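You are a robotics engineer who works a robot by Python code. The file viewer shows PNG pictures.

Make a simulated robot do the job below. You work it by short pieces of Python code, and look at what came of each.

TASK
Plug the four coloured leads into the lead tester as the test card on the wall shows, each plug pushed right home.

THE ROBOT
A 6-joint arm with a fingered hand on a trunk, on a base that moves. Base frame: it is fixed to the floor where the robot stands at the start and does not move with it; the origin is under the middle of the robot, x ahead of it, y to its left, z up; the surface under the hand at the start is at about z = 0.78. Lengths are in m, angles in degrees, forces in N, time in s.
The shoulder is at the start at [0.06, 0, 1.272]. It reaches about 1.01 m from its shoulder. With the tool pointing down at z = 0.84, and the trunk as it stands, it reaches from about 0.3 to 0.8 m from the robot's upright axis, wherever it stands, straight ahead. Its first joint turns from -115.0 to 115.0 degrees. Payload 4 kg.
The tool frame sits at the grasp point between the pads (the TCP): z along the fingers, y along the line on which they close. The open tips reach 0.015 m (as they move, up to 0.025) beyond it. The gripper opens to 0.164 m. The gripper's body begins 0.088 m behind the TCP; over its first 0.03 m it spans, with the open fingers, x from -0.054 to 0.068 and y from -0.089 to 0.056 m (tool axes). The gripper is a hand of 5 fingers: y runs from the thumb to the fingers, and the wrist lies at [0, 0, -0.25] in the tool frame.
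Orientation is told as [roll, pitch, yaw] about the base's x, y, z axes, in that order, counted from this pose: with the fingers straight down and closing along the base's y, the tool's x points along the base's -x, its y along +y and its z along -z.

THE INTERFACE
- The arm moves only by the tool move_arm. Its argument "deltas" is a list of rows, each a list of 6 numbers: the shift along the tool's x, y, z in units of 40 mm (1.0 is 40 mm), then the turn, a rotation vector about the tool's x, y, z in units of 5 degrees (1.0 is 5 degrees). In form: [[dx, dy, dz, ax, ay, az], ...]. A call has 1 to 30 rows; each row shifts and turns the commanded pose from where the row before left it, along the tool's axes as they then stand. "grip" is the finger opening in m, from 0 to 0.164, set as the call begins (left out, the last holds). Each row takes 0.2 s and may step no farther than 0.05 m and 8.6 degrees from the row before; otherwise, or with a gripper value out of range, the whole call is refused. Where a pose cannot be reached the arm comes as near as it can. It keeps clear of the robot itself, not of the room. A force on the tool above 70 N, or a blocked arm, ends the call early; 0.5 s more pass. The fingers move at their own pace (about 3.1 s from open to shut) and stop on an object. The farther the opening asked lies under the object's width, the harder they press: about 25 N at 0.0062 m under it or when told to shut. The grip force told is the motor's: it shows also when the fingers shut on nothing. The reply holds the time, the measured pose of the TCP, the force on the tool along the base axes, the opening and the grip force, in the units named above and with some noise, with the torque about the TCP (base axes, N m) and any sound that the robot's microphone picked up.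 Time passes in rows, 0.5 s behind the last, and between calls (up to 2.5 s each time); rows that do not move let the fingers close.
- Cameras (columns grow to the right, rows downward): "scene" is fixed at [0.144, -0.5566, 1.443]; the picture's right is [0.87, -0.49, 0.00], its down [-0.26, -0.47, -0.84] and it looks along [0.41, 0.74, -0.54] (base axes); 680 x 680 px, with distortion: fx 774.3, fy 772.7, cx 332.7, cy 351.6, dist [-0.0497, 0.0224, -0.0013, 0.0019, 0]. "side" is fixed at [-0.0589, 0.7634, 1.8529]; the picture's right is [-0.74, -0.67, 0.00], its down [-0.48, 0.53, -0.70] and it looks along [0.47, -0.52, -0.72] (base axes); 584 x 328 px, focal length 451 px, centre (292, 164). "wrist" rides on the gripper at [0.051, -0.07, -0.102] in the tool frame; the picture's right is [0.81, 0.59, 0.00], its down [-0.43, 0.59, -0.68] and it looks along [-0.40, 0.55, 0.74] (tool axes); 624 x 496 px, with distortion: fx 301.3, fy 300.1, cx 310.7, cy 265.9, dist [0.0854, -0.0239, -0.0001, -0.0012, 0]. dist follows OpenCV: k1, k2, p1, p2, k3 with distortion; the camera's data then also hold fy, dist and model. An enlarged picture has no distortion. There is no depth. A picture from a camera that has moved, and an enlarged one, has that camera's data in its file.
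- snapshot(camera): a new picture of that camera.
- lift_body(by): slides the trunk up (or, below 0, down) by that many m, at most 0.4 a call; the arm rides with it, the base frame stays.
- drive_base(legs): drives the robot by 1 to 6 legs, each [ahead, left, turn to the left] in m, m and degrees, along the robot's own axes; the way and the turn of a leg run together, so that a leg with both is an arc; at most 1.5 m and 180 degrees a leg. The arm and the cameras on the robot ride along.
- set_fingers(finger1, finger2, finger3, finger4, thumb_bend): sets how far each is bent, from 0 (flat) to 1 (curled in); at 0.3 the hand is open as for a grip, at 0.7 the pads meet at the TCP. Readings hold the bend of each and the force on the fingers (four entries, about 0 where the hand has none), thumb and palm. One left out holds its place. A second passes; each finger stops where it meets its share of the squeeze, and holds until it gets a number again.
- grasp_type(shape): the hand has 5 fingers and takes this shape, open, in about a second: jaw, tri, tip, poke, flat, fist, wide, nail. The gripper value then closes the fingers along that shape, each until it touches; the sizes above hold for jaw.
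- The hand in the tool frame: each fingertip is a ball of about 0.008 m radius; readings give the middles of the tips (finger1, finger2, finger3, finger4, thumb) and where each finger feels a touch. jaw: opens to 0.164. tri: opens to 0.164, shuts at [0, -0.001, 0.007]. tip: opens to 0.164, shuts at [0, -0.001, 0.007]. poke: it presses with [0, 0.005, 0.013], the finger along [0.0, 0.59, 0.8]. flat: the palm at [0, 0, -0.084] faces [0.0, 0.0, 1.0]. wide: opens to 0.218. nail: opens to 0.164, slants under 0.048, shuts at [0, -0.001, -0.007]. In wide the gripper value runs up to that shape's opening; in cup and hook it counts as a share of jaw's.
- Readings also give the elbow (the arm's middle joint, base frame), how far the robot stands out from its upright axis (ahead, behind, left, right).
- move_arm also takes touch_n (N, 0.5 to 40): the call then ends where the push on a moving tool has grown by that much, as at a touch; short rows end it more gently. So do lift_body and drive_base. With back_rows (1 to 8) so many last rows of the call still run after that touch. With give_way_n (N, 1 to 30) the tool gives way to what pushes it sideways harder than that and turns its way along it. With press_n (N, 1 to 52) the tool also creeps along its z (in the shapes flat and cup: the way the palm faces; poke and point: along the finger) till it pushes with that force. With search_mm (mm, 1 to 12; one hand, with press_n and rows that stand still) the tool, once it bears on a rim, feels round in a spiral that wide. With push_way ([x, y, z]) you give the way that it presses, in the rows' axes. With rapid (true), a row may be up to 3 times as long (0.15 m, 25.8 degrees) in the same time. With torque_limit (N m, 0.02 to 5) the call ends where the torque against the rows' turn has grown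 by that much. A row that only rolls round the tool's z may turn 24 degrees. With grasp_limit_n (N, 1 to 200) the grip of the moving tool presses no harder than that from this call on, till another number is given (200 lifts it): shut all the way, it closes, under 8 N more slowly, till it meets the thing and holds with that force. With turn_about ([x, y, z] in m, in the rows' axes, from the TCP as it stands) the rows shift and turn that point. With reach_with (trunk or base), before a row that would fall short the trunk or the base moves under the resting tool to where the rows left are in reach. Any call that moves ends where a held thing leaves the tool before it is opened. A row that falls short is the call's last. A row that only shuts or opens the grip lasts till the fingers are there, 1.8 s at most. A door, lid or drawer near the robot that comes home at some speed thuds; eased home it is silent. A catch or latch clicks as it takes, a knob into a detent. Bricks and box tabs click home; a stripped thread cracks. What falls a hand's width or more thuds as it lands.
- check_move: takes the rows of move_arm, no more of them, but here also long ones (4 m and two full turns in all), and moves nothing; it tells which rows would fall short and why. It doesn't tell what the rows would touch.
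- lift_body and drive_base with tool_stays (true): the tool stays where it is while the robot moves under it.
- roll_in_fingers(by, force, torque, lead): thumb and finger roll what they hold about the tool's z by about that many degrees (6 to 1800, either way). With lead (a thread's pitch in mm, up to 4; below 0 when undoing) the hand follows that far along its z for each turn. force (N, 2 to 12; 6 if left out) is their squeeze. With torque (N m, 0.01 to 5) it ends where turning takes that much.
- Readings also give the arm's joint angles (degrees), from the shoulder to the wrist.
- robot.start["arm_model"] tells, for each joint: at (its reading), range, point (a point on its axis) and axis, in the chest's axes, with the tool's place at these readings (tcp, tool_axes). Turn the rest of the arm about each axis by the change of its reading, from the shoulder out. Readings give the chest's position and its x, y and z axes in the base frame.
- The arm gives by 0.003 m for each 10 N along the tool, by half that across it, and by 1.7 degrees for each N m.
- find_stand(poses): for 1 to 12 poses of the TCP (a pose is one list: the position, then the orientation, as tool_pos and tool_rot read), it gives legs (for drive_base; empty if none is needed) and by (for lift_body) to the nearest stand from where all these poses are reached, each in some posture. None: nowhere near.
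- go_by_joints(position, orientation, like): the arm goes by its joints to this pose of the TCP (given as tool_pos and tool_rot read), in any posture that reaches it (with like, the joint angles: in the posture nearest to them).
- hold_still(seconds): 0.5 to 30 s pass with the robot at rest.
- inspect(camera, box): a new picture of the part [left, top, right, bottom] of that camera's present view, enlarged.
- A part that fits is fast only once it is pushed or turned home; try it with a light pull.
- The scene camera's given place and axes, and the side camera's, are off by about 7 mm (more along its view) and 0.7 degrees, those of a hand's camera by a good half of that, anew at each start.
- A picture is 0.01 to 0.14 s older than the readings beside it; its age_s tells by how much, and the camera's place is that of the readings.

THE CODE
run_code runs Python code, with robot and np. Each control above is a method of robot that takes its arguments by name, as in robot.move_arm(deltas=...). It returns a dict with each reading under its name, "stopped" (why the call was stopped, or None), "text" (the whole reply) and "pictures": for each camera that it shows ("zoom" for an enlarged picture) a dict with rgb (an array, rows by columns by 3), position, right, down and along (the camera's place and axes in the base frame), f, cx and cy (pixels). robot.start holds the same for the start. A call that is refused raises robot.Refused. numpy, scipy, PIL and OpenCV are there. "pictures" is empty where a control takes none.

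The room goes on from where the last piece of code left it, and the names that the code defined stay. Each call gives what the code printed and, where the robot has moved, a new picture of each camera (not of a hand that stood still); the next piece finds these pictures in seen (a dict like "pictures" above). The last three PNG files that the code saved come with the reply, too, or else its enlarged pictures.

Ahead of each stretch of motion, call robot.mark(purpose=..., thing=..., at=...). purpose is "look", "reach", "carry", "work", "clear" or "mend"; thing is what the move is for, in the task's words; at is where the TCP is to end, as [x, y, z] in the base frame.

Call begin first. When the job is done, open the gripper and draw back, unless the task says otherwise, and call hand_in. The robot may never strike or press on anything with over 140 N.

Request:
begin()

```text
The code runs in /workdir/runs/start0.
time: 0.0
tool_pos: [0.4804, 0.198, 1.07]
tool_rot: [-0.1, 0.1, 0.0]
contact_force: [1.0, 0.0, 0.2]
moment: [-0.01, -0.04, 0.0]
opening: 0.1639
gripper_force: 0.1
shape: jaw
bend: [0.3, 0.3, 0.3, 0.3, 0.3]
finger forces: [0.0, 0.0, 0.0, 0.1, 0.0, 0.0]
fingertips: [[0.0849, -0.0283, 0.0069], [0.0529, 0.0729, 0.0071], [-0.0529, 0.0723, 0.0076], [-0.0846, -0.0278, 0.0069], [0.0003, -0.0895, 0.0069]]
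joint angles: [-25.0, 20.1, 0.0, 116.7, 0.0, 43.2, -65.1]
elbow: [0.2031, 0.0674, 1.5929]
trunk travel left (down, up): [-0.8, 0.19]
robot x, y, heading: [0.0026, -0.0008, -0.2]
stands out: [0.578, 0.308, 0.308, 0.308]
chest position: [0.0013, 0.002, 1.2719]
chest axes: [[1.0, 0.0, -0.0011], [0.0, 1.0, -0.0015], [0.0011, 0.0015, 1.0]]
at 0 s; pictures: scene, wrist, side
```

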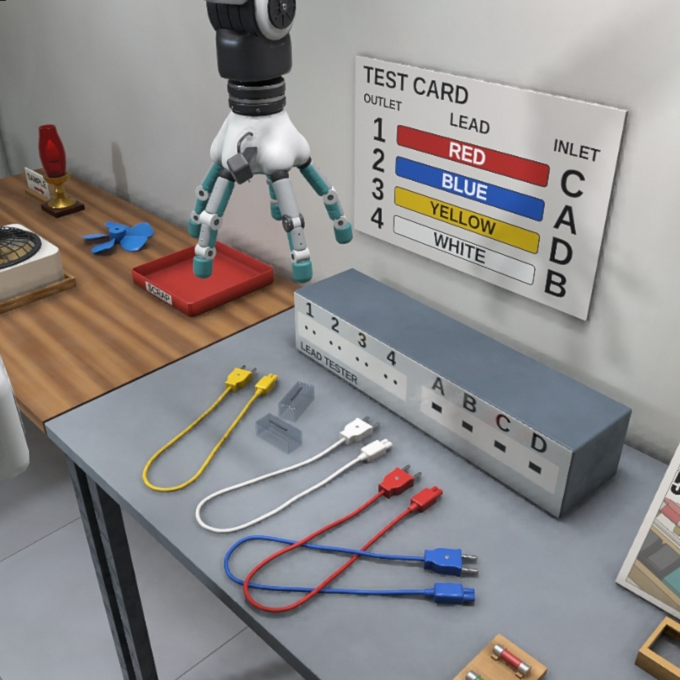

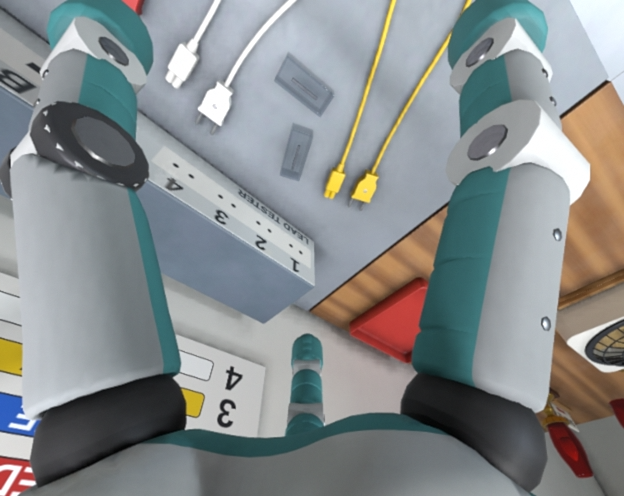

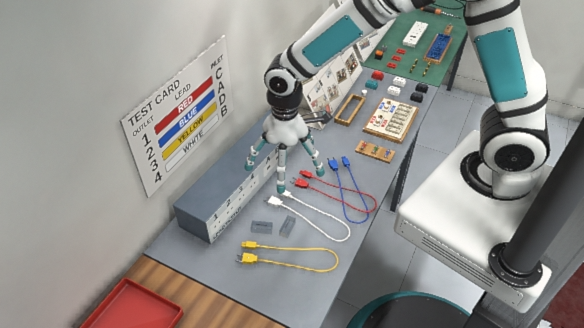

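```python
import json
print(robot.start.keys())
for k,v in robot.start.items():
    if k not in('pictures','text'): print(k,v)
for k,v in robot.start['pictures'].items():
    print(k,{a:(b if a!='rgb' else b.shape) for a,b in v.items()})
from PIL import Image
def save(p,name):
    Image.fromarray(np.asarray(p['rgb']).astype(np.uint8)).save(name)
Z={}
for n,b in dict(a=[280,260,460,440],b=[410,360,590,540],c=[340,40,640,340]).items():
    r=robot.inspect(camera='scene',box=b); Z[n]=r['pictures']['zoom']; save(Z[n],n+'.png')
    print({a:(b if a!='rgb' else b.shape) for a,b in Z[n].items()})
```

```text
dict_keys(['stopped', 'text', 'time', 'tool_pos', 'tool_rot', 'contact_force', 'moment', 'opening', 'gripper_force', 'shape', 'bend', 'finger forces', 'fingertips', 'joint angles', 'elbow', 'trunk travel left (down, up)', 'robot x, y, heading', 'stands out', 'chest position', 'chest axes', 'pictures', 'arm_model'])
stopped None
time 0.0
tool_pos [0.4804, 0.198, 1.07]
tool_rot [-0.1, 0.1, 0.0]
contact_force [1.0, 0.0, 0.2]
moment [-0.01, -0.04, 0.0]
opening 0.1639
gripper_force 0.1
shape jaw
bend [0.3, 0.3, 0.3, 0.3, 0.3]
finger forces [0.0, 0.0, 0.0, 0.1, 0.0, 0.0]
fingertips [[0.0849, -0.0283, 0.0069], [0.0529, 0.0729, 0.0071], [-0.0529, 0.0723, 0.0076], [-0.0846, -0.0278, 0.0069], [0.0003, -0.0895, 0.0069]]
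joint angles [-25.0, 20.1, 0.0, 116.7, 0.0, 43.2, -65.1]
elbow [0.2031, 0.0674, 1.5929]
trunk travel left (down, up) [-0.8, 0.19]
robot x, y, heading [0.0026, -0.0008, -0.2]
stands out [0.578, 0.308, 0.308, 0.308]
chest position [0.0013, 0.002, 1.2719]
chest axes [[1.0, 0.0, -0.0011], [0.0, 1.0, -0.0015], [0.0011, 0.0015, 1.0]]
arm_model {'at': [-24.96, 20.09, 0.0, 116.73, 0.03, 43.16, -65.06], 'range': [[-112.0, 112.0], [-18.0, 155.0], [0.0, 0.0], [2.0, 147.0], [-164.0, 164.0], [-81.0, 81.0], [-172.0, 172.0]], 'point': [[0.0587, -0.0018, -0.0996], [0.0585, -0.002, 0.0004], [0.0914, 0.0132, 0.0998], [0.2012, 0.0641, 0.3186], [0.3073, 0.1136, 0.2511], [0.4781, 0.1932, 0.051], [0.4782, 0.1934, -0.019]], 'axis': [[0.0011, 0.0015, -1.0], [-0.4219, 0.9066, 0.0009], [0.0, 0.0, 0.0], [-0.4219, 0.9066, 0.0009], [0.6212, 0.2899, -0.7281], [-0.4216, 0.9068, 0.0013], [0.0013, 0.002, -1.0]], 'slides': [False, False, False, False, False, False, False], 'tcp': [0.4784, 0.1937, -0.1991], 'tool_axes': [[-1.0, 0.0, -0.0013], [0.0, 1.0, 0.002], [0.0013, 0.002, -1.0]]}
scene {'position': array([ 0.144 , -0.5566,  1.443 ]), 'right': array([ 0.8728, -0.488 ,  0.    ]), 'down': array([-0.2626, -0.4697, -0.8429]), 'along': array([ 0.4114,  0.7357, -0.5381]), 'f': 774.3, 'cx': 332.7, 'cy': 351.6, 'fy': 772.7, 'dist': array([-0.0497,  0.0224, -0.0013,  0.0019,  0.    ]), 'model': 'radial', 'age_s': 0.025, 'rgb': (680, 680, 3)}
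wrist {'position': array([0.4295, 0.1264, 1.1729]), 'right': array([-8.080e-01,  5.892e-01, -7.000e-04]), 'down': array([0.4334, 0.5951, 0.6768]), 'along': array([ 0.3991,  0.5466, -0.7362]), 'f': 301.3, 'cx': 310.7, 'cy': 265.9, 'fy': 300.1, 'dist': array([ 0.0854, -0.0239, -0.0001, -0.0012,  0.    ]), 'model': 'radial', 'age_s': 0.025, 'rgb': (496, 624, 3)}
side {'position': array([-0.0589,  0.7634,  1.8529]), 'right': array([-0.74  , -0.6727,  0.    ]), 'down': array([-0.4823,  0.5305, -0.6971]), 'along': array([ 0.4689, -0.5158, -0.717 ]), 'f': 450.6, 'cx': 292.0, 'cy': 164.0, 'age_s': 0.046, 'rgb': (328, 584, 3)}
{'position': array([ 0.144 , -0.5566,  1.443 ]), 'right': array([ 0.8728, -0.488 ,  0.    ]), 'down': array([-0.2626, -0.4697, -0.8429]), 'along': array([ 0.4114,  0.7357, -0.5381]), 'f': 2914.7, 'cx': 199.5, 'cy': 345.6, 'age_s': 0.025, 'rgb': (680, 680, 3)}
{'position': array([ 0.144 , -0.5566,  1.443 ]), 'right': array([ 0.8728, -0.488 ,  0.    ]), 'down': array([-0.2626, -0.4697, -0.8429]), 'along': array([ 0.4114,  0.7357, -0.5381]), 'f': 2894.4, 'cx': -288.5, 'cy': -31.7, 'age_s': 0.025, 'rgb': (680, 680, 3)}
{'position': array([ 0.144 , -0.5566,  1.443 ]), 'right': array([ 0.8728, -0.488 ,  0.    ]), 'down': array([-0.2626, -0.4697, -0.8429]), 'along': array([ 0.4114,  0.7357, -0.5381]), 'f': 1732.6, 'cx': -15.2, 'cy': 705.8, 'age_s': 0.025, 'rgb': (680, 680, 3)}
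at 0 s; pictures: a.png, b.png, c.png
```

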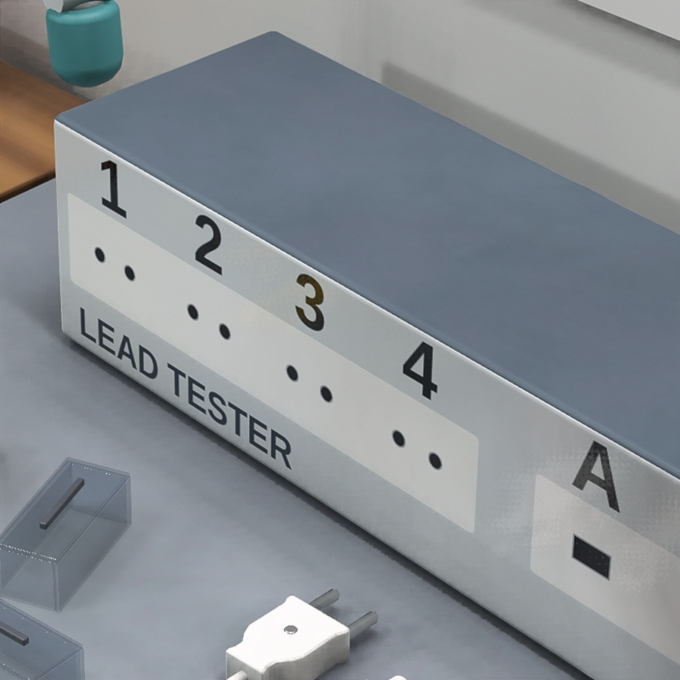

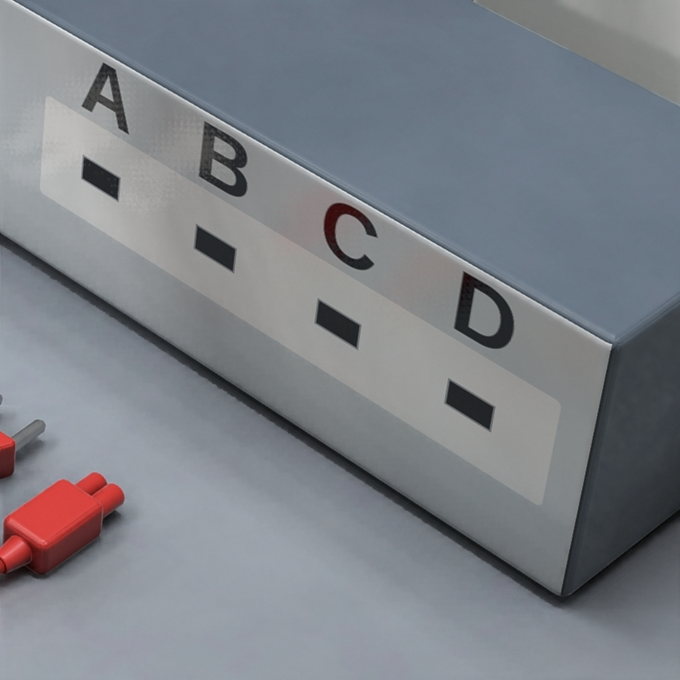

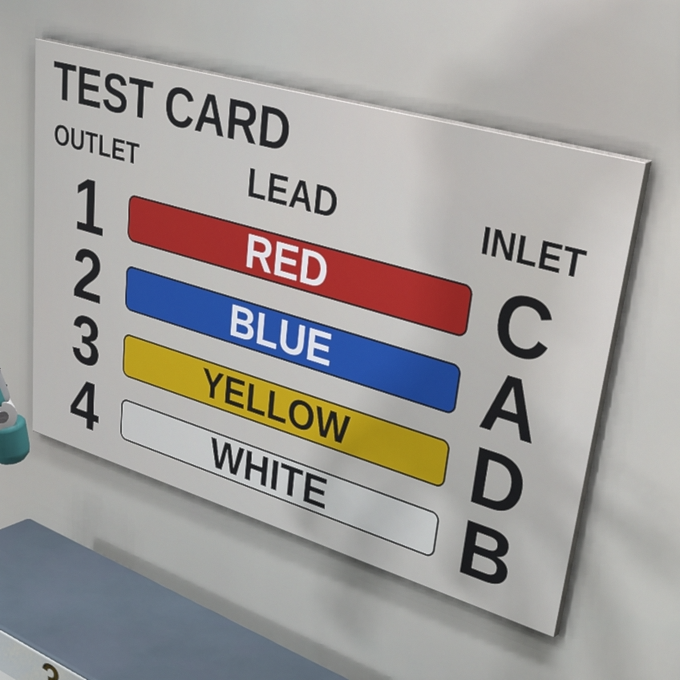

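```python
for n,b in dict(d=[205,345,325,465],e=[330,405,450,525],f=[395,515,515,635]).items():
    r=robot.inspect(camera='scene',box=b); Z[n]=r['pictures']['zoom']; save(Z[n],n+'.png')
    print({a:(b if a!='rgb' else b.shape) for a,b in Z[n].items()})
```

```text
{'position': array([ 0.144 , -0.5566,  1.443 ]), 'right': array([ 0.8728, -0.488 ,  0.    ]), 'down': array([-0.2626, -0.4697, -0.8429]), 'along': array([ 0.4114,  0.7357, -0.5381]), 'f': 4364.9, 'cx': 723.0, 'cy': 37.0, 'age_s': 0.025, 'rgb': (680, 680, 3)}
{'position': array([ 0.144 , -0.5566,  1.443 ]), 'right': array([ 0.8728, -0.488 ,  0.    ]), 'down': array([-0.2626, -0.4697, -0.8429]), 'along': array([ 0.4114,  0.7357, -0.5381]), 'f': 4352.7, 'cx': 17.2, 'cy': -301.0, 'age_s': 0.025, 'rgb': (680, 680, 3)}
{'position': array([ 0.144 , -0.5566,  1.443 ]), 'right': array([ 0.8728, -0.488 ,  0.    ]), 'down': array([-0.2626, -0.4697, -0.8429]), 'along': array([ 0.4114,  0.7357, -0.5381]), 'f': 4298.7, 'cx': -343.1, 'cy': -912.1, 'age_s': 0.025, 'rgb': (680, 680, 3)}
at 0 s; pictures: d.png, e.png, f.png
```

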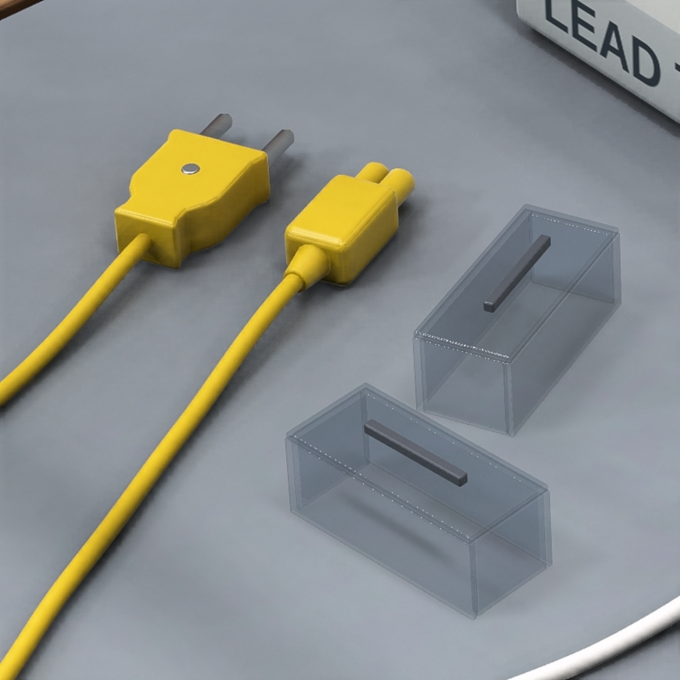

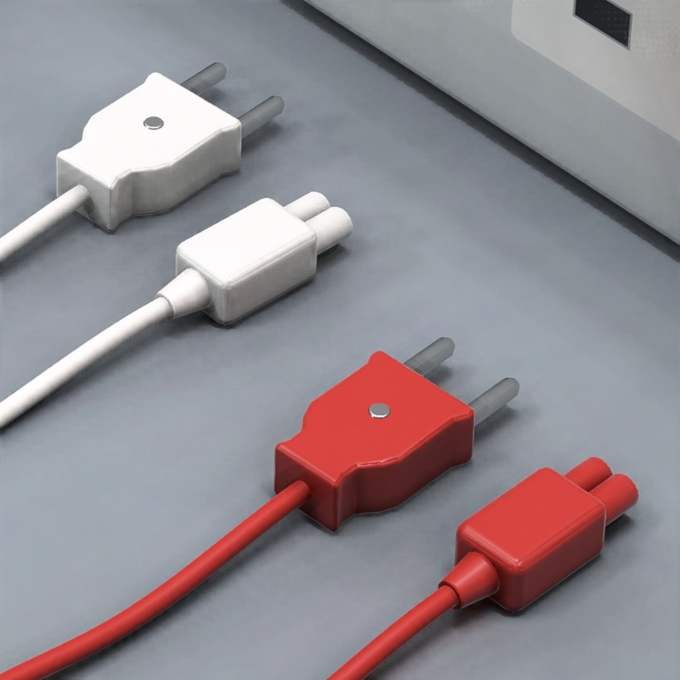

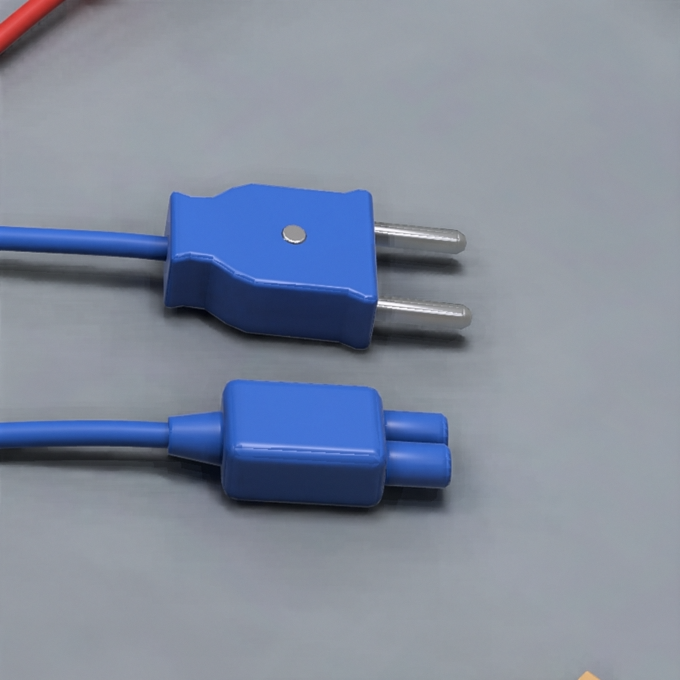

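```python
for n,(c,b) in dict(g=('wrist',[140,20,390,230]),h=('wrist',[140,130,340,330]),i=('side',[160,140,390,290])).items():
    r=robot.inspect(camera=c,box=b); Z[n]=r['pictures']['zoom']; save(Z[n],n+'.png')
    print({a:(b if a!='rgb' else b.shape) for a,b in Z[n].items()})
```

```text
{'position': array([0.4295, 0.1264, 1.1729]), 'right': array([-8.080e-01,  5.892e-01, -7.000e-04]), 'down': array([0.4334, 0.5951, 0.6768]), 'along': array([ 0.3991,  0.5466, -0.7362]), 'f': 744.3, 'cx': 419.8, 'cy': 583.4, 'age_s': 0.025, 'rgb': (497, 624, 3)}
{'position': array([0.4295, 0.1264, 1.1729]), 'right': array([-8.080e-01,  5.892e-01, -7.000e-04]), 'down': array([0.4334, 0.5951, 0.6768]), 'along': array([ 0.3991,  0.5466, -0.7362]), 'f': 754.8, 'cx': 483.5, 'cy': 336.1, 'age_s': 0.025, 'rgb': (497, 624, 3)}
{'position': array([-0.0589,  0.7634,  1.8529]), 'right': array([-0.74  , -0.6727,  0.    ]), 'down': array([-0.4823,  0.5305, -0.6971]), 'along': array([ 0.4689, -0.5158, -0.717 ]), 'f': 985.3, 'cx': 329.2, 'cy': 52.5, 'age_s': 0.046, 'rgb': (328, 584, 3)}
at 0 s; pictures: g.png, h.png, i.png
```

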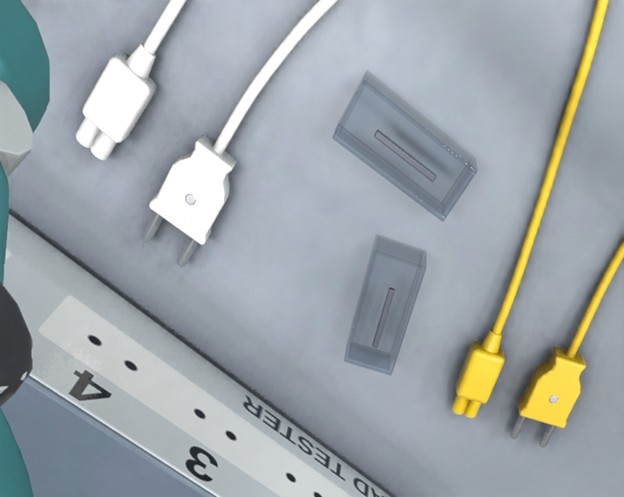

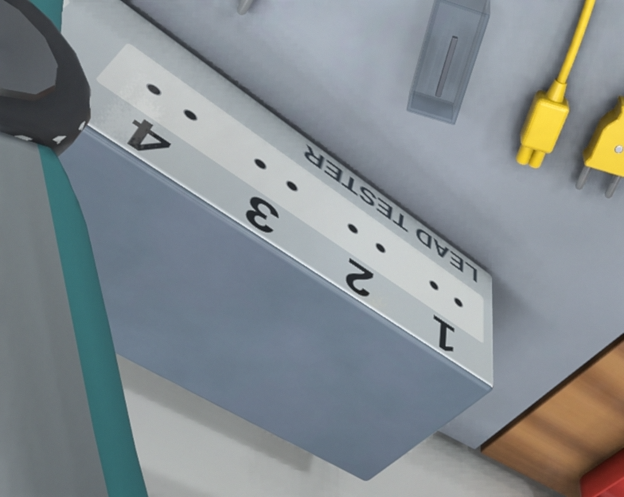

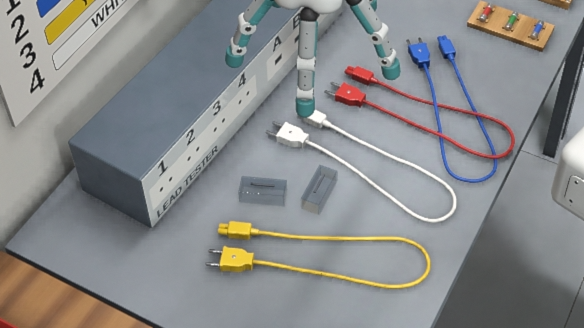

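```python
import cv2
from scipy.spatial.transform import Rotation as Rot
from scipy.optimize import least_squares
np.set_printoptions(precision=4,suppress=True,linewidth=160)
def camR(p): return np.array([p['right'],p['down'],p['along']],float)
def ray(p,u,v):
    if 'dist' in p and p['dist'] is not None:
        K=np.array([[p['f'],0,p['cx']],[0,p.get('fy',p['f']),p['cy']],[0,0,1.]])
        x,y=cv2.undistortPoints(np.array([[[u,v]]],float),K,np.array(p['dist'],float))[0,0]
    else:
        x=(u-p['cx'])/p['f']; y=(v-p['cy'])/p.get('fy',p['f'])
    d=camR(p).T@np.array([x,y,1.]); return np.array(p['position'],float),d/np.linalg.norm(d)
def proj(p,X):
    X=np.atleast_2d(X); c=(X-np.array(p['position']))@camR(p).T
    x=c[:,0]/c[:,2]; y=c[:,1]/c[:,2]
    if 'dist' in p and p['dist'] is not None:
        k1,k2,p1,p2,k3=p['dist']; r2=x*x+y*y; g=1+k1*r2+k2*r2*r2+k3*r2**3
        x,y=x*g+2*p1*x*y+p2*(r2+2*x*x), y*g+p1*(r2+2*y*y)+2*p2*x*y
    return np.stack([p['f']*x+p['cx'],p.get('fy',p['f'])*y+p['cy']],1)
def onz(p,u,v,z):
    o,d=ray(p,u,v); return o+d*(z-o[2])/d[2]
def tri(obs):
    A=np.zeros((3,3));b=np.zeros(3);R=[]
    for p,u,v in obs:
        o,d=ray(p,u,v);M=np.eye(3)-np.outer(d,d);A+=M;b+=M@o;R.append((o,M))
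    X=np.linalg.solve(A,b);return X,[round(np.linalg.norm(M@(X-o))*1000,1) for o,M in R]
def blob(p,u,v,r=10,dark=True):
    g=np.asarray(p['rgb']).astype(float).mean(2); u0=int(round(u));v0=int(round(v))
    w=g[max(v0-r,0):v0+r+1,max(u0-r,0):u0+r+1]
    bg=np.median(np.r_[w[0],w[-1],w[:,0],w[:,-1]]); 
    m=(bg-w) if dark else (w-bg)
    m=np.clip(m/m.max(),0,1); m=np.clip((m-0.3)/0.4,0,1)
    yy,xx=np.mgrid[:w.shape[0],:w.shape[1]]
    return (m*xx).sum()/m.sum()+max(u0-r,0),(m*yy).sum()/m.sum()+max(v0-r,0)
ha=[(99,255),(129,273),(192,312),(224,331),(292,373),(326,394),(398,438),(434,461)]
hh=[(459,302),(434,285),(380,247),(352,229),(292,185),(260,163),(190,115),(153,90)]
ha=[blob(Z['a'],*q,r=13) for q in ha]; hh=[blob(Z['h'],*q,r=10) for q in hh]
for a,h in zip(ha,hh):
    print(np.round(a,1),np.round(h,1),*tri([(Z['a'],*a),(Z['h'],*h)]))
print('ywscrew',*tri([(Z['d'],190,169),(Z['g'],553,399)]),*tri([(Z['d'],190,169),(Z['g'],553,399),(Z['i'],236,257)]))
print('whscrew',*tri([(Z['e'],153,122),(Z['g'],190,199)]),*tri([(Z['e'],153,122),(Z['g'],190,199),(Z['i'],291,132)]))
print('redscrew',*tri([(Z['e'],379,410),(Z['i'],348,91)]))
print('bluescrew',*tri([(Z['f'],293,234),(Z['i'],420,50)]))
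print('corner top',*tri([(Z['a'],55,121),(Z['h'],493,387),(Z['i'],145,183)]))
print('corner bot',*tri([(Z['a'],62,332),(Z['h'],492,275),(Z['i'],152,226)]))
print('corner back',*tri([(Z['a'],274,31),(Z['h'],368,481),(Z['i'],70,146)]))
```

```text
[ 99.4 254.4] [457.9 302. ] [0.6014 0.34   0.8452] [np.float64(1.9), np.float64(1.9)]
[129.2 272.8] [433.5 284.9] [0.6053 0.3226 0.8446] [np.float64(1.7), np.float64(1.7)]
[192.4 311.7] [380.  247.5] [0.6135 0.2864 0.8434] [np.float64(1.3), np.float64(1.3)]
[224.2 331.2] [352.3 228.2] [0.6175 0.2687 0.8428] [np.float64(1.1), np.float64(1.1)]
[291.9 372.8] [291.5 185.6] [0.6258 0.2322 0.8417] [np.float64(0.7), np.float64(0.7)]
[325.8 393.7] [259.8 163.5] [0.6298 0.2143 0.8411] [np.float64(0.5), np.float64(0.5)]
[398.2 438.2] [190.  114.6] [0.638  0.1773 0.8401] [np.float64(0.2), np.float64(0.2)]
[434.7 460.6] [153.5  89.2] [0.642  0.1592 0.8396] [np.float64(0.1), np.float64(0.1)]
ywscrew [0.4878 0.3383 0.7961] [np.float64(3.4), np.float64(3.4)] [0.4868 0.3413 0.7914] [np.float64(3.1), np.float64(5.2), np.float64(4.6)]
whscrew [0.5755 0.1465 0.7972] [np.float64(1.0), np.float64(1.0)] [0.5752 0.1483 0.7928] [np.float64(2.2), np.float64(3.4), np.float64(4.6)]
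redscrew [0.5658 0.0382 0.7918] [np.float64(2.7), np.float64(2.7)]
bluescrew [ 0.5418 -0.0979  0.7912] [np.float64(3.6), np.float64(3.6)]
corner top [0.6    0.3778 0.8833] [np.float64(3.8), np.float64(5.3), np.float64(6.6)]
corner bot [0.602  0.3782 0.7835] [np.float64(2.8), np.float64(3.7), np.float64(2.3)]
corner back [0.7155 0.4025 0.8832] [np.float64(5.5), np.float64(4.9), np.float64(7.6)]
at 0 s; pictures: none, as the robot has not moved
```

```python
S0=robot.start['pictures']
def topview(p,x0=0.2,x1=0.8,y0=-0.25,y1=0.5,z=0.784,s=1400,grid=True):
    H=int((x1-x0)*s);W=int((y1-y0)*s)
    xs=x1-np.arange(H)/s; ys=y1-np.arange(W)/s
    X=np.stack([np.repeat(xs,W),np.tile(ys,H),np.full(H*W,z)],1)
    uv=proj(p,X).astype(np.float32)
    im=cv2.remap(np.asarray(p['rgb']).astype(np.uint8),uv[:,0].reshape(H,W),uv[:,1].reshape(H,W),cv2.INTER_CUBIC)
    im=np.ascontiguousarray(im)
    if grid:
        for x in np.arange(np.ceil(x0*20)/20,x1,0.05):
            r=int((x1-x)*s); cv2.line(im,(0,r),(12,r),(0,0,0),1); cv2.putText(im,'%.2f'%x,(14,r+4),0,0.4,(0,0,0),1)
            for y in np.arange(np.ceil(y0*20)/20,y1,0.05):
                cv2.circle(im,(int((y1-y)*s),r),1,(0,0,0),-1)
        for y in np.arange(np.ceil(y0*20)/20,y1,0.05):
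            c=int((y1-y)*s); cv2.line(im,(c,0),(c,12),(0,0,0),1); cv2.putText(im,'%.2f'%y,(c-14,24),0,0.4,(0,0,0),1)
    return im
Image.fromarray(topview(S0['scene'])).save('top.png')
for n,(c,b) in dict(hand=('scene',[160,80,380,300]),hand2=('side',[220,90,350,210])).items():
    r=robot.inspect(camera=c,box=b); Z[n]=r['pictures']['zoom']; save(Z[n],n+'.png')
```

```text
at 0 s; pictures: top.png, hand.png, hand2.png
```

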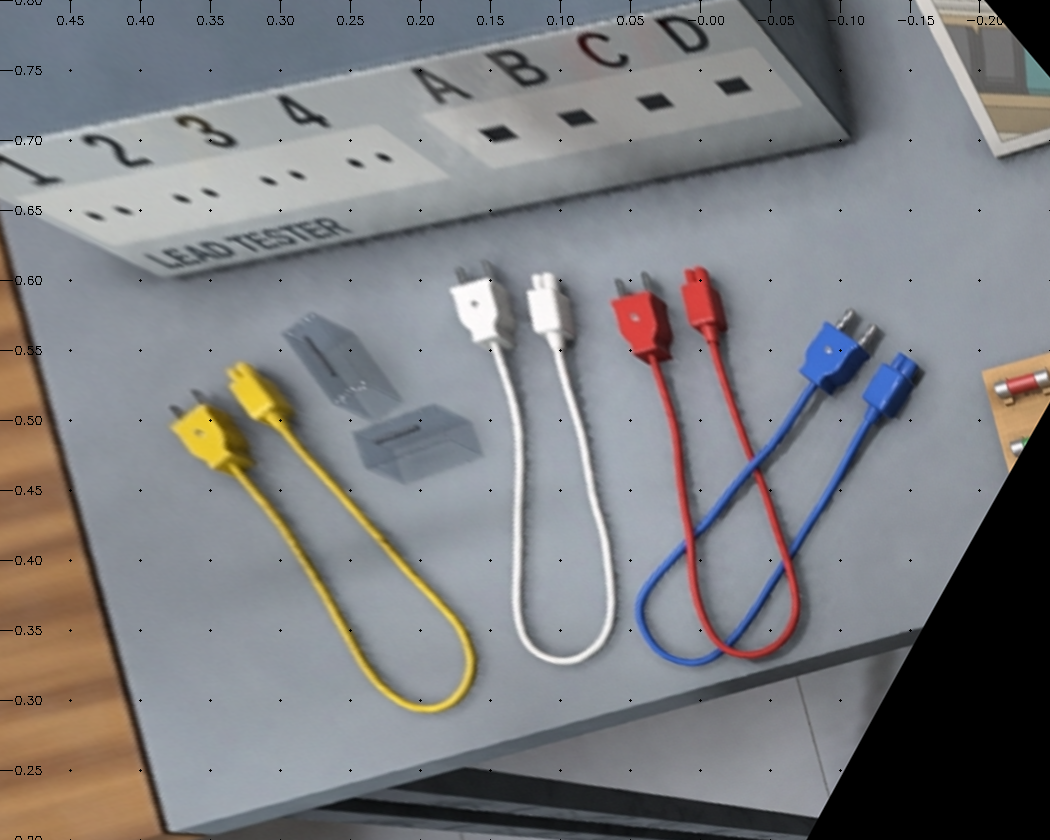

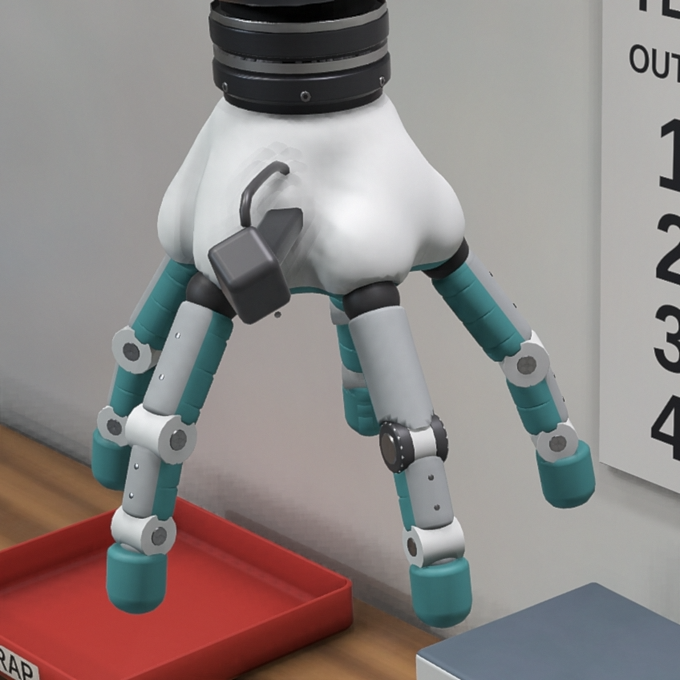

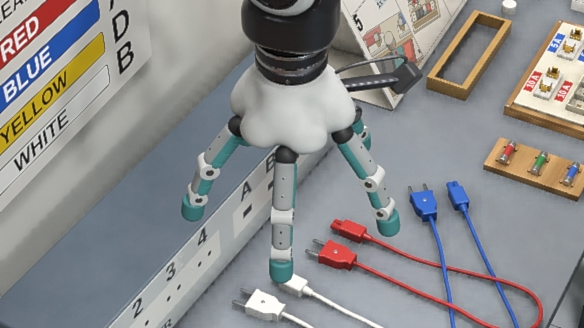

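```python
R0=np.diag([-1.,1,-1])
def toolR(rpy): return Rot.from_euler('xyz',rpy,degrees=True).as_matrix()@R0
def pose(r): return np.array(r['tool_pos']),toolR(r['tool_rot'])
P0,Rt0=pose(robot.start)
print(Rt0)
print('wrist cam in tool',Rt0.T@(S0['wrist']['position']-P0),(camR(S0['wrist'])@Rt0))
tips=np.array(robot.start['fingertips'])
print(proj(Z['hand'],P0+tips@Rt0.T)); print(proj(Z['hand2'],P0+tips@Rt0.T));print(proj(S0['wrist'],P0+tips@Rt0.T))
# finger 4 plane
e=np.array([-np.cos(np.radians(18)),-np.sin(np.radians(18)),0]); nrm=np.cross(e,[0,0,1])
def inplane(p,u,v,off):
    o,d=ray(p,u,v); o=Rt0.T@(o-P0); d=Rt0.T@d
    n=nrm*np.sign(nrm@o); t=(off-n@o)/(n@d); X=o+t*d; return np.array([X@e,X[2]])
for nm,q,off in [('tip',(567,487),0),('tipL',(540,480),0),('tipR',(594,480),0),('dip',(557,444),.009),('pip',(527,365),.011),('base',(443,254),0)]:
    print(nm,inplane(Z['hand'],*q,off))
r=robot.inspect(camera='scene',box=[280,150,370,250]); Z['f4']=r['pictures']['zoom']; save(Z['f4'],'f4.png')
```

```text
[[-1.     -0.     -0.0017]
 [-0.      1.     -0.0017]
 [ 0.0017 -0.0017 -1.    ]]
wrist cam in tool [ 0.0511 -0.0718 -0.1027] [[ 0.808   0.5892  0.0011]
 [-0.4322  0.5939 -0.6786]
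 [-0.4004  0.5479  0.7345]]
[[154.8524 592.9759]
 [136.0729 474.6998]
 [379.0243 425.4566]
 [567.1088 496.4271]
 [445.1827 608.6455]]
[[382.745  220.8132]
 [277.4916 266.7492]
 [191.7462 206.7846]
 [244.8897 133.6177]
 [355.5083 141.69  ]]
[[495.8548  46.0183]
 [478.6172 286.3987]
 [312.1706 349.3041]
 [148.3971 285.988 ]
 [131.3921  47.3296]]
tip [0.0891 0.0031]
tipL [ 0.0785 -0.0007]
tipR [0.0997 0.0011]
dip [ 0.0832 -0.0189]
pip [ 0.0713 -0.0518]
base [ 0.0427 -0.0917]
at 0 s; pictures: f4.png
```

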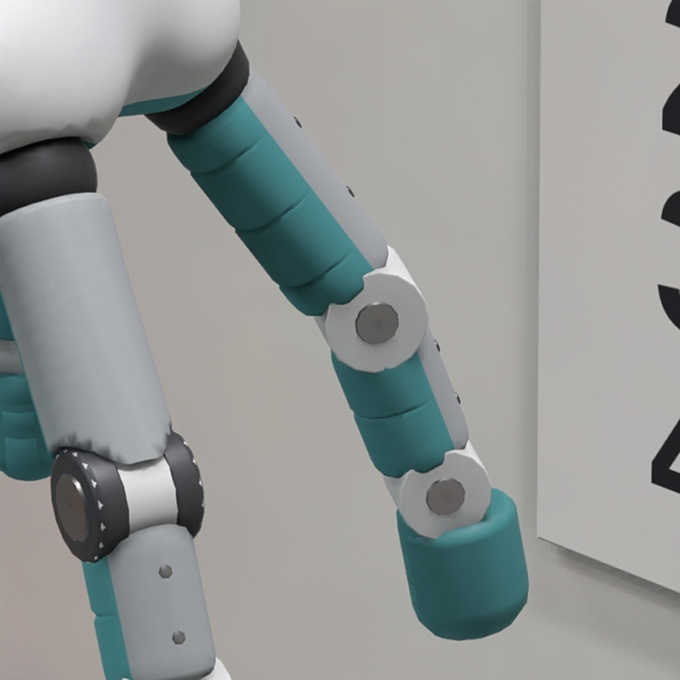

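```python
def show(r,keys=('stopped','time','tool_pos','tool_rot','contact_force','moment','opening','gripper_force','shape','bend','finger forces','fingertips','joint angles')):
    for k in keys:
        if k in r: print(k,':',r[k])
robot.mark(purpose='reach',thing='white lead, mains plug',at=[0.565,0.146,0.80])
r=robot.grasp_type(shape='poke'); print(r['text']); last=r
r2=robot.inspect(camera='scene',box=[160,80,380,300]); Z['hp']=r2['pictures']['zoom']; save(Z['hp'],'hp.png')
```

```text
time: 1.6
tool_pos: [0.4802, 0.1979, 1.07]
tool_rot: [-0.1, 0.1, 0.0]
contact_force: [-0.2, 0.3, -0.7]
moment: [-0.01, 0.0, -0.03]
opening: 0.0002
gripper_force: 0.1
shape: poke
bend: [0.75, 0.75, 0.75, 0.75, 0.79]
finger forces: [0.1, 0.0, 0.0, 0.1, 0.0, 0.1]
fingertips: [[0.024, -0.0085, -0.0282], [0.0149, 0.0201, -0.0305], [-0.0153, 0.0206, -0.0286], [-0.0228, -0.0077, -0.028], [0.0001, 0.0039, 0.0055]]
joint angles: [-25.0, 20.1, 0.0, 116.7, 0.0, 43.2, -65.0]
elbow: [0.2031, 0.0674, 1.5929]
trunk travel left (down, up): [-0.8, 0.19]
robot x, y, heading: [0.0026, -0.0008, -0.2]
stands out: [0.565, 0.308, 0.308, 0.308]
chest position: [0.0013, 0.002, 1.2719]
chest axes: [[1.0, 0.0, -0.0012], [0.0, 1.0, -0.0015], [0.0012, 0.0015, 1.0]]
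at 2 s; pictures: scene, wrist, side, hp.png
```

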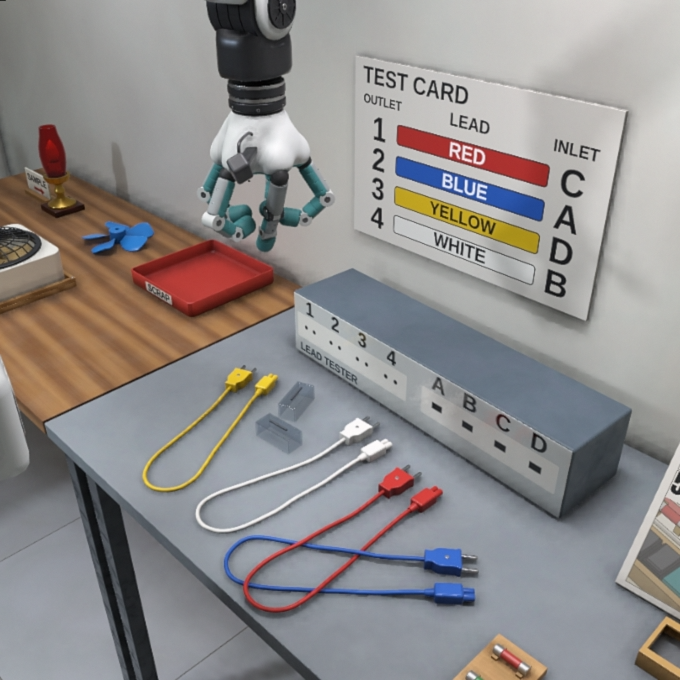

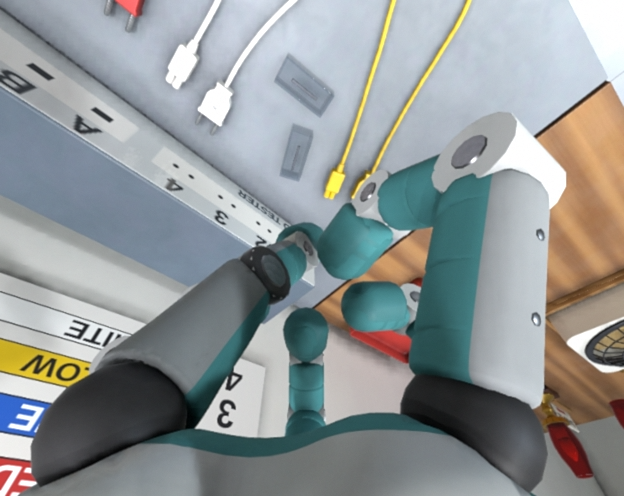

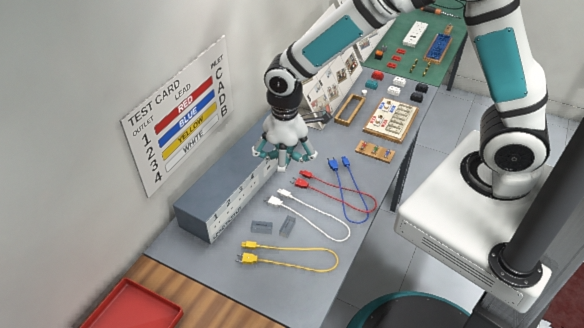

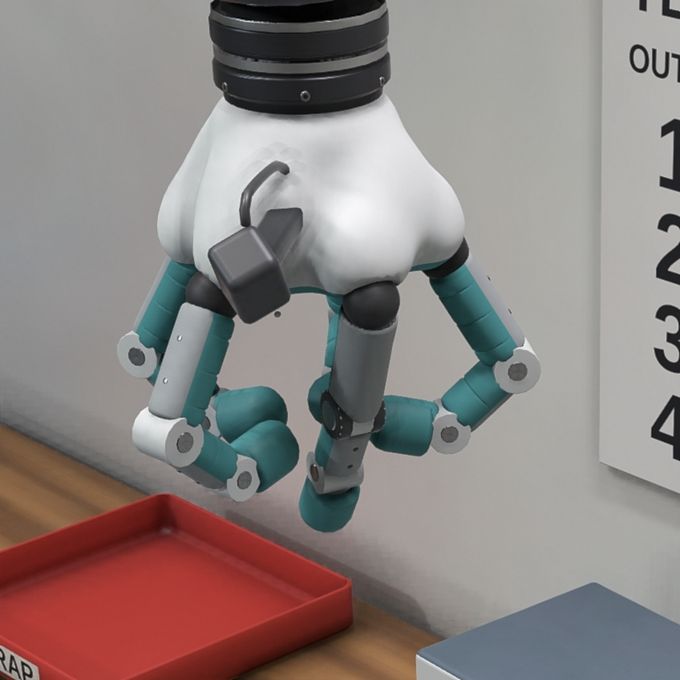

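```python
P0,Rt0=pose(last)
for nm,q,off in [('dip',(449,434),.009),('pip',(517,371),.011),('tip',(395,422),0)]:
    print(nm,inplane(Z['hp'],*q,off))
print(proj(Z['hp'],P0+np.array(last['fingertips'])@Rt0.T))
for n,(c,b) in dict(w2=('wrist',[0,0,250,200]),s2=('side',[170,150,290,250]),s3=('side',[260,140,380,240])).items():
    r=robot.inspect(camera=c,box=b); Z[n]=r['pictures']['zoom']; save(Z[n],n+'.png')
```

```text
dip [ 0.0423 -0.0263]
pip [ 0.0677 -0.0498]
tip [ 0.0234 -0.0289]
[[282.9516 448.83  ]
 [273.5806 411.9056]
 [346.2216 401.3251]
 [397.0752 424.3316]
 [332.1698 507.9761]]
at 2 s; pictures: w2.png, s2.png, s3.png
```

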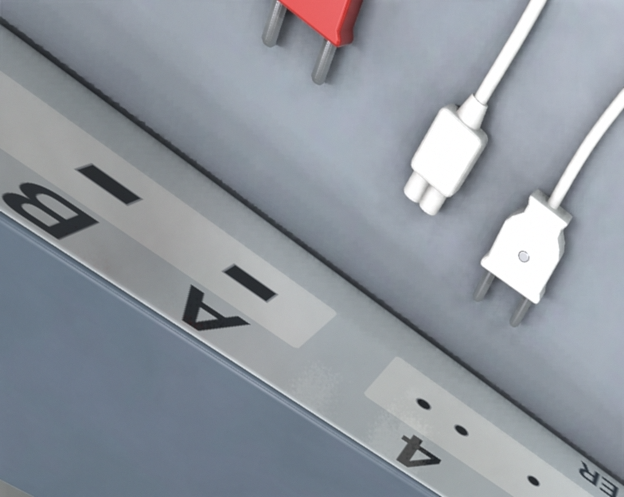

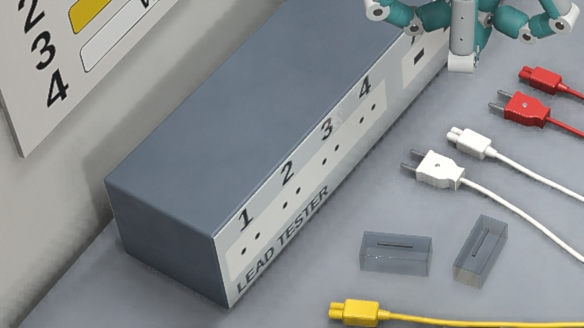

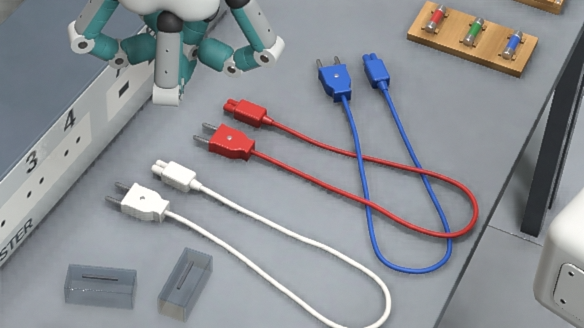

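```python
for n,(c,b) in dict(s4=('side',[195,172,292,226]),s5=('side',[195,195,292,249]),sc6=('scene',[530,390,650,530])).items():
    r=robot.inspect(camera=c,box=b); Z[n]=r['pictures']['zoom']; save(Z[n],n+'.png')
```

```text
at 2 s; pictures: s4.png, s5.png, sc6.png
```

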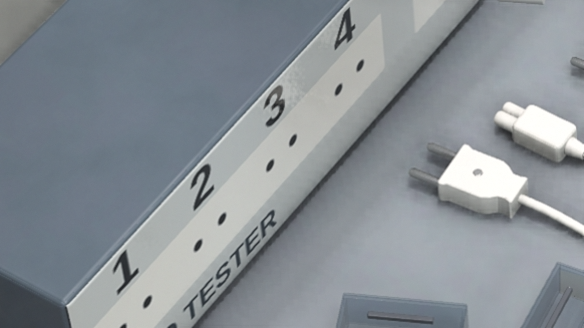

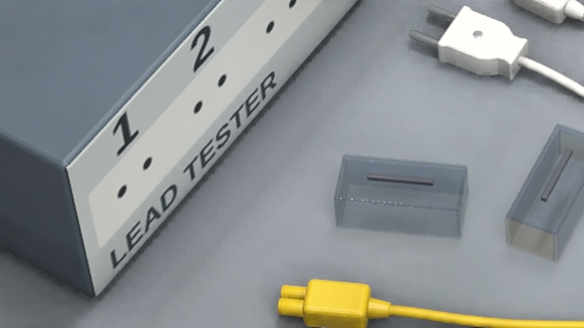

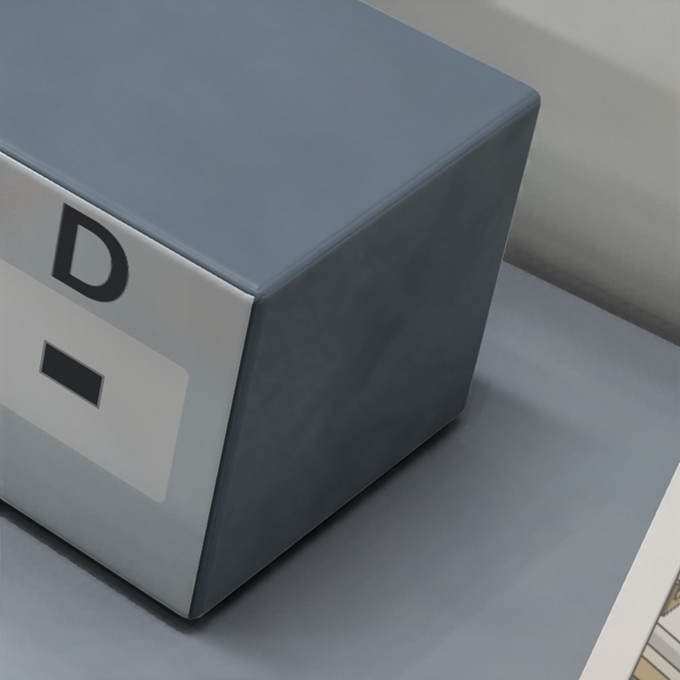

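```python
for n in Z: 
    Z[n]['cam']={'a':'scene','b':'scene','c':'scene','d':'scene','e':'scene','f':'scene','hand':'scene','hp':'scene','f4':'scene','sc6':'scene','g':'wrist','h':'wrist','w2':'wrist'}.get(n,'side')
for n in ('g','h'): Z[n]['grp']='w0'
Z['w2']['grp']='w1'
OBS=[] # (point name, pic name, u, v, sigma px)
def add(pt,pn,u,v,sig=1.0,r=None,dark=True):
    if r: u,v=blob(Z[pn],u,v,r,dark)
    OBS.append((pt,pn,u,v,sig))
for i in range(8):
    add('h%d'%i,'a',*ha[i],0.5); add('h%d'%i,'h',*hh[i],0.5)
for i,q in zip([7,6,5],[(423,404),(461,430),(533,481)]): add('h%d'%i,'w2',*q,0.5,r=10)
for i,q in zip(range(1,8),[(148,301),(198,245),(222,219),(270,166),(292,140),(339,90),(360,66)]): add('h%d'%i,'s4',*q,0.5,r=9)
for i,q in zip(range(0,4),[(122,192),(148,163),(198,107),(222,81)]): add('h%d'%i,'s5',*q,0.5,r=9)
for nm,q in zip('ABCD',[(101,179),(215,249),(338,323),(470,405)]): add(nm,'b',*q,0.7,r=30)
add('A','a',591,557,0.7,r=30); add('A','w2',250,283,0.7,r=33); add('B','w2',109,184,1,r=38); add('A','s3',124,89,1,r=12); add('A','s2',419,56,1,r=12)
add('TL','a',55,121,2);add('TL','h',493,387,2);add('TL','s5',66,167,2)
add('BL','a',62,332,2);add('BL','h',492,275,2);add('BL','s5',94,295,2)
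add('TR','b',611,344,2);add('BR','b',562,595,2);add('TR','sc6',254,296,2);add('BR','sc6',189,618,2)
add('sw_Y','d',190,169,1);add('sw_Y','g',553,399,1);add('sw_Y','i',236,257,1.5)
add('sw_W','e',153,122,1);add('sw_W','g',190,199,1);add('sw_W','w2',524,256,1);add('sw_W','s4',477,173,1);add('sw_W','s5',477,34,1)
add('sw_R','e',379,410,1);add('sw_R','s3',230,137,1);add('sw_R','s2',526,105,1)
add('sw_B','f',293,234,1);add('sw_B','s3',336,76,1)
PAR=dict(ox=0.602,oy=0.378,ang=np.radians(12.7),zs=0.841,ztop=0.883,zbot=0.783,L=0.5,s1=0.046,pitch=0.056,hs=0.0095,sA=0.285,pitch2=0.056,zsA=0.0,zsw=0.796)
for k,xy in dict(Y=(0.487,0.34),W=(0.575,0.147),R=(0.566,0.038),B=(0.542,-0.098)).items(): PAR['sw_%sx'%k],PAR['sw_%sy'%k]=xy
PRI={'zsA':(0,0.0003),'hs':(0.0095,0.0002),'zsw':(0.796,0.004)}
for c,(a,b) in dict(scene=(0.006,0.5),side=(0.006,0.5),wrist=(0.003,0.3),w0=(0.0004,0.06),w1=(0.0004,0.06)).items():
    for j in range(6): PAR['%s_%d'%(c,j)]=0.; PRI['%s_%d'%(c,j)]=(0,a if j<3 else np.radians(b))
def face(s,d,z,P=None):
    P=P or PAR; a=P['ang']; return np.array([P['ox']+s*np.sin(a)-d*np.cos(a),P['oy']-s*np.cos(a)-d*np.sin(a),z])
def toface(X,P=None):
    P=P or PAR; a=P['ang']; dx=X[0]-P['ox'];dy=X[1]-P['oy']; return np.array([dx*np.sin(a)-dy*np.cos(a),-dx*np.cos(a)-dy*np.sin(a),X[2]])
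def point(nm,P):
    if nm[0]=='h' and nm[1:].isdigit():
        i=int(nm[1:]); return face(P['s1']+(i//2)*P['pitch']+(i%2*2-1)*P['hs'],0,P['zs'],P)
    if nm in('A','B','C','D'): return face(P['sA']+'ABCD'.index(nm)*P['pitch2'],0,P['zs']+P['zsA'],P)
    if nm in('TL','BL','TR','BR'): return face(0 if nm[1]=='L' else P['L'],0,P['ztop'] if nm[0]=='T' else P['zbot'],P)
    if nm[:3]=='sw_': return np.array([P[nm+'x'],P[nm+'y'],P['zsw']])
    return np.array([P[nm+'x'],P[nm+'y'],P[nm+'z']])
def cor(p,P=None,cam=None):
    P=P or PAR; q=dict(p); Rc=camR(p); pos=np.array(p['position'],float)
    for c in (cam or p['cam'],p.get('grp')):
        if c is None or c+'_0' not in P: continue
        v=np.array([P['%s_%d'%(c,j)] for j in range(6)])
        pos=pos+Rc.T@v[:3]; Rc=Rot.from_rotvec(v[3:]).as_matrix()@Rc
    q['position']=pos;q['right'],q['down'],q['along']=Rc; return q
EXTRA=[]
def BA(verbose=True):
    ks=list(PAR); 
    def f(x):
        P=dict(zip(ks,x)); C={}; out=[]
        for pt,pn,u,v,s in OBS:
            if pn not in C: C[pn]=cor(Z[pn],P)
            out+=list((proj(C[pn],point(pt,P))[0]-(u,v))/s)
        for k,(m,s) in PRI.items(): out.append((P[k]-m)/s)
        for e in EXTRA: out+=list(np.atleast_1d(e(P)))
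        return np.array(out)
    r=least_squares(f,[PAR[k] for k in ks],x_scale=1e-3,loss='soft_l1',f_scale=2.5)
    PAR.update(zip(ks,r.x)); sd=np.sqrt(np.diag(np.linalg.pinv(r.jac.T@r.jac))); SD=dict(zip(ks,sd))
    if verbose:
        for i,o in enumerate(OBS):
            e=r.fun[2*i:2*i+2]*o[4]
            if np.abs(e).max()>2*o[4]: print('res',o[:2],e.round(1))
        print('rms',np.sqrt(np.mean(r.fun**2)))
        print({k:(round(PAR[k],4),round(SD[k],4)) for k in ks if not k.startswith('w') or k.startswith('wrist')})
    return SD
SD=BA()
```

```text
res ('B', 'w2') [ 4.1 -6.9]
rms 0.7851469449509352
{'ox': (np.float64(0.6046), np.float64(0.0035)), 'oy': (np.float64(0.3782), np.float64(0.0032)), 'ang': (np.float64(0.1918), np.float64(0.0038)), 'zs': (np.float64(0.8336), np.float64(0.003)), 'ztop': (np.float64(0.8849), np.float64(0.0028)), 'zbot': (np.float64(0.7837), np.float64(0.0032)), 'L': (np.float64(0.4981), np.float64(0.0023)), 's1': (np.float64(0.0374), np.float64(0.0005)), 'pitch': (np.float64(0.0581), np.float64(0.0003)), 'hs': (np.float64(0.0095), np.float64(0.0001)), 'sA': (np.float64(0.2984), np.float64(0.0015)), 'pitch2': (np.float64(0.0523), np.float64(0.0003)), 'zsA': (np.float64(0.0001), np.float64(0.0002)), 'zsw': (np.float64(0.7924), np.float64(0.003)), 'sw_Yx': (np.float64(0.4901), np.float64(0.0034)), 'sw_Yy': (np.float64(0.3415), np.float64(0.003)), 'sw_Wx': (np.float64(0.5783), np.float64(0.0034)), 'sw_Wy': (np.float64(0.1476), np.float64(0.0029)), 'sw_Rx': (np.float64(0.5687), np.float64(0.0034)), 'sw_Ry': (np.float64(0.0355), np.float64(0.003)), 'sw_Bx': (np.float64(0.5448), np.float64(0.0034)), 'sw_By': (np.float64(-0.0994), np.float64(0.0031)), 'scene_0': (np.float64(0.0028), np.float64(0.0042)), 'scene_1': (np.float64(0.0015), np.float64(0.0038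)), 'scene_2': (np.float64(0.0068), np.float64(0.0046)), 'scene_3': (np.float64(0.0007), np.float64(0.0033)), 'scene_4': (np.float64(-0.0011), np.float64(0.0037)), 'scene_5': (np.float64(-0.0088), np.float64(0.0035)), 'side_0': (np.float64(-0.0012), np.float64(0.005)), 'side_1': (np.float64(-0.0014), np.float64(0.005)), 'side_2': (np.float64(-0.0012), np.float64(0.0051)), 'side_3': (np.float64(-0.0035), np.float64(0.0036)), 'side_4': (np.float64(0.0016), np.float64(0.0038)), 'side_5': (np.float64(0.0017), np.float64(0.0042)), 'wrist_0': (np.float64(0.0007), np.float64(0.0027)), 'wrist_1': (np.float64(0.0007), np.float64(0.0025)), 'wrist_2': (np.float64(-0.0032), np.float64(0.0027)), 'wrist_3': (np.float64(0.004), np.float64(0.0043)), 'wrist_4': (np.float64(-0.0019), np.float64(0.0042)), 'wrist_5': (np.float64(-0.0017), np.float64(0.0036))}
at 2 s; pictures: none, as the robot has not moved
```

```python
OBS[:]=[o for o in OBS if o[:2]!=('B','w2')]
r=robot.set_fingers(finger1=0.51,thumb_bend=0.51); print(r['text']); last=r
r2=robot.inspect(camera='scene',box=[190,130,340,280]); Z['hq']=r2['pictures']['zoom']; Z['hq']['cam']='scene'; save(Z['hq'],'hq.png')
```

```text
time: 3.6
tool_pos: [0.4797, 0.1956, 1.0713]
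tool_rot: [-0.1, 0.1, 0.0]
contact_force: [0.3, -0.1, 1.0]
mean force: [0.08, -0.09, -0.11]
moment: [0.03, 0.0, -0.01]
opening: 0.0385
gripper_force: 0.1
shape: fingers
bend: [0.64, 0.75, 0.75, 0.75, 0.38]
finger forces: [0.0, 0.1, 0.0, 0.0, 0.1, 0.1]
fingertips: [[0.0286, -0.0095, -0.0074], [0.0158, 0.022, -0.0302], [-0.0156, 0.0217, -0.0321], [-0.0257, -0.0082, -0.0322], [0.0, -0.0519, 0.009]]
joint angles: [-24.9, 19.8, 0.0, 117.0, 0.0, 43.2, -65.1]
elbow: [0.2028, 0.0671, 1.5896]
trunk travel left (down, up): [-0.8, 0.19]
robot x, y, heading: [0.0026, -0.0008, -0.2]
stands out: [0.566, 0.308, 0.308, 0.308]
chest position: [0.0012, 0.0019, 1.2719]
chest axes: [[1.0, 0.0, -0.0011], [0.0, 1.0, -0.0015], [0.0011, 0.0015, 1.0]]
at 4 s; pictures: scene, wrist, side, hq.png
```

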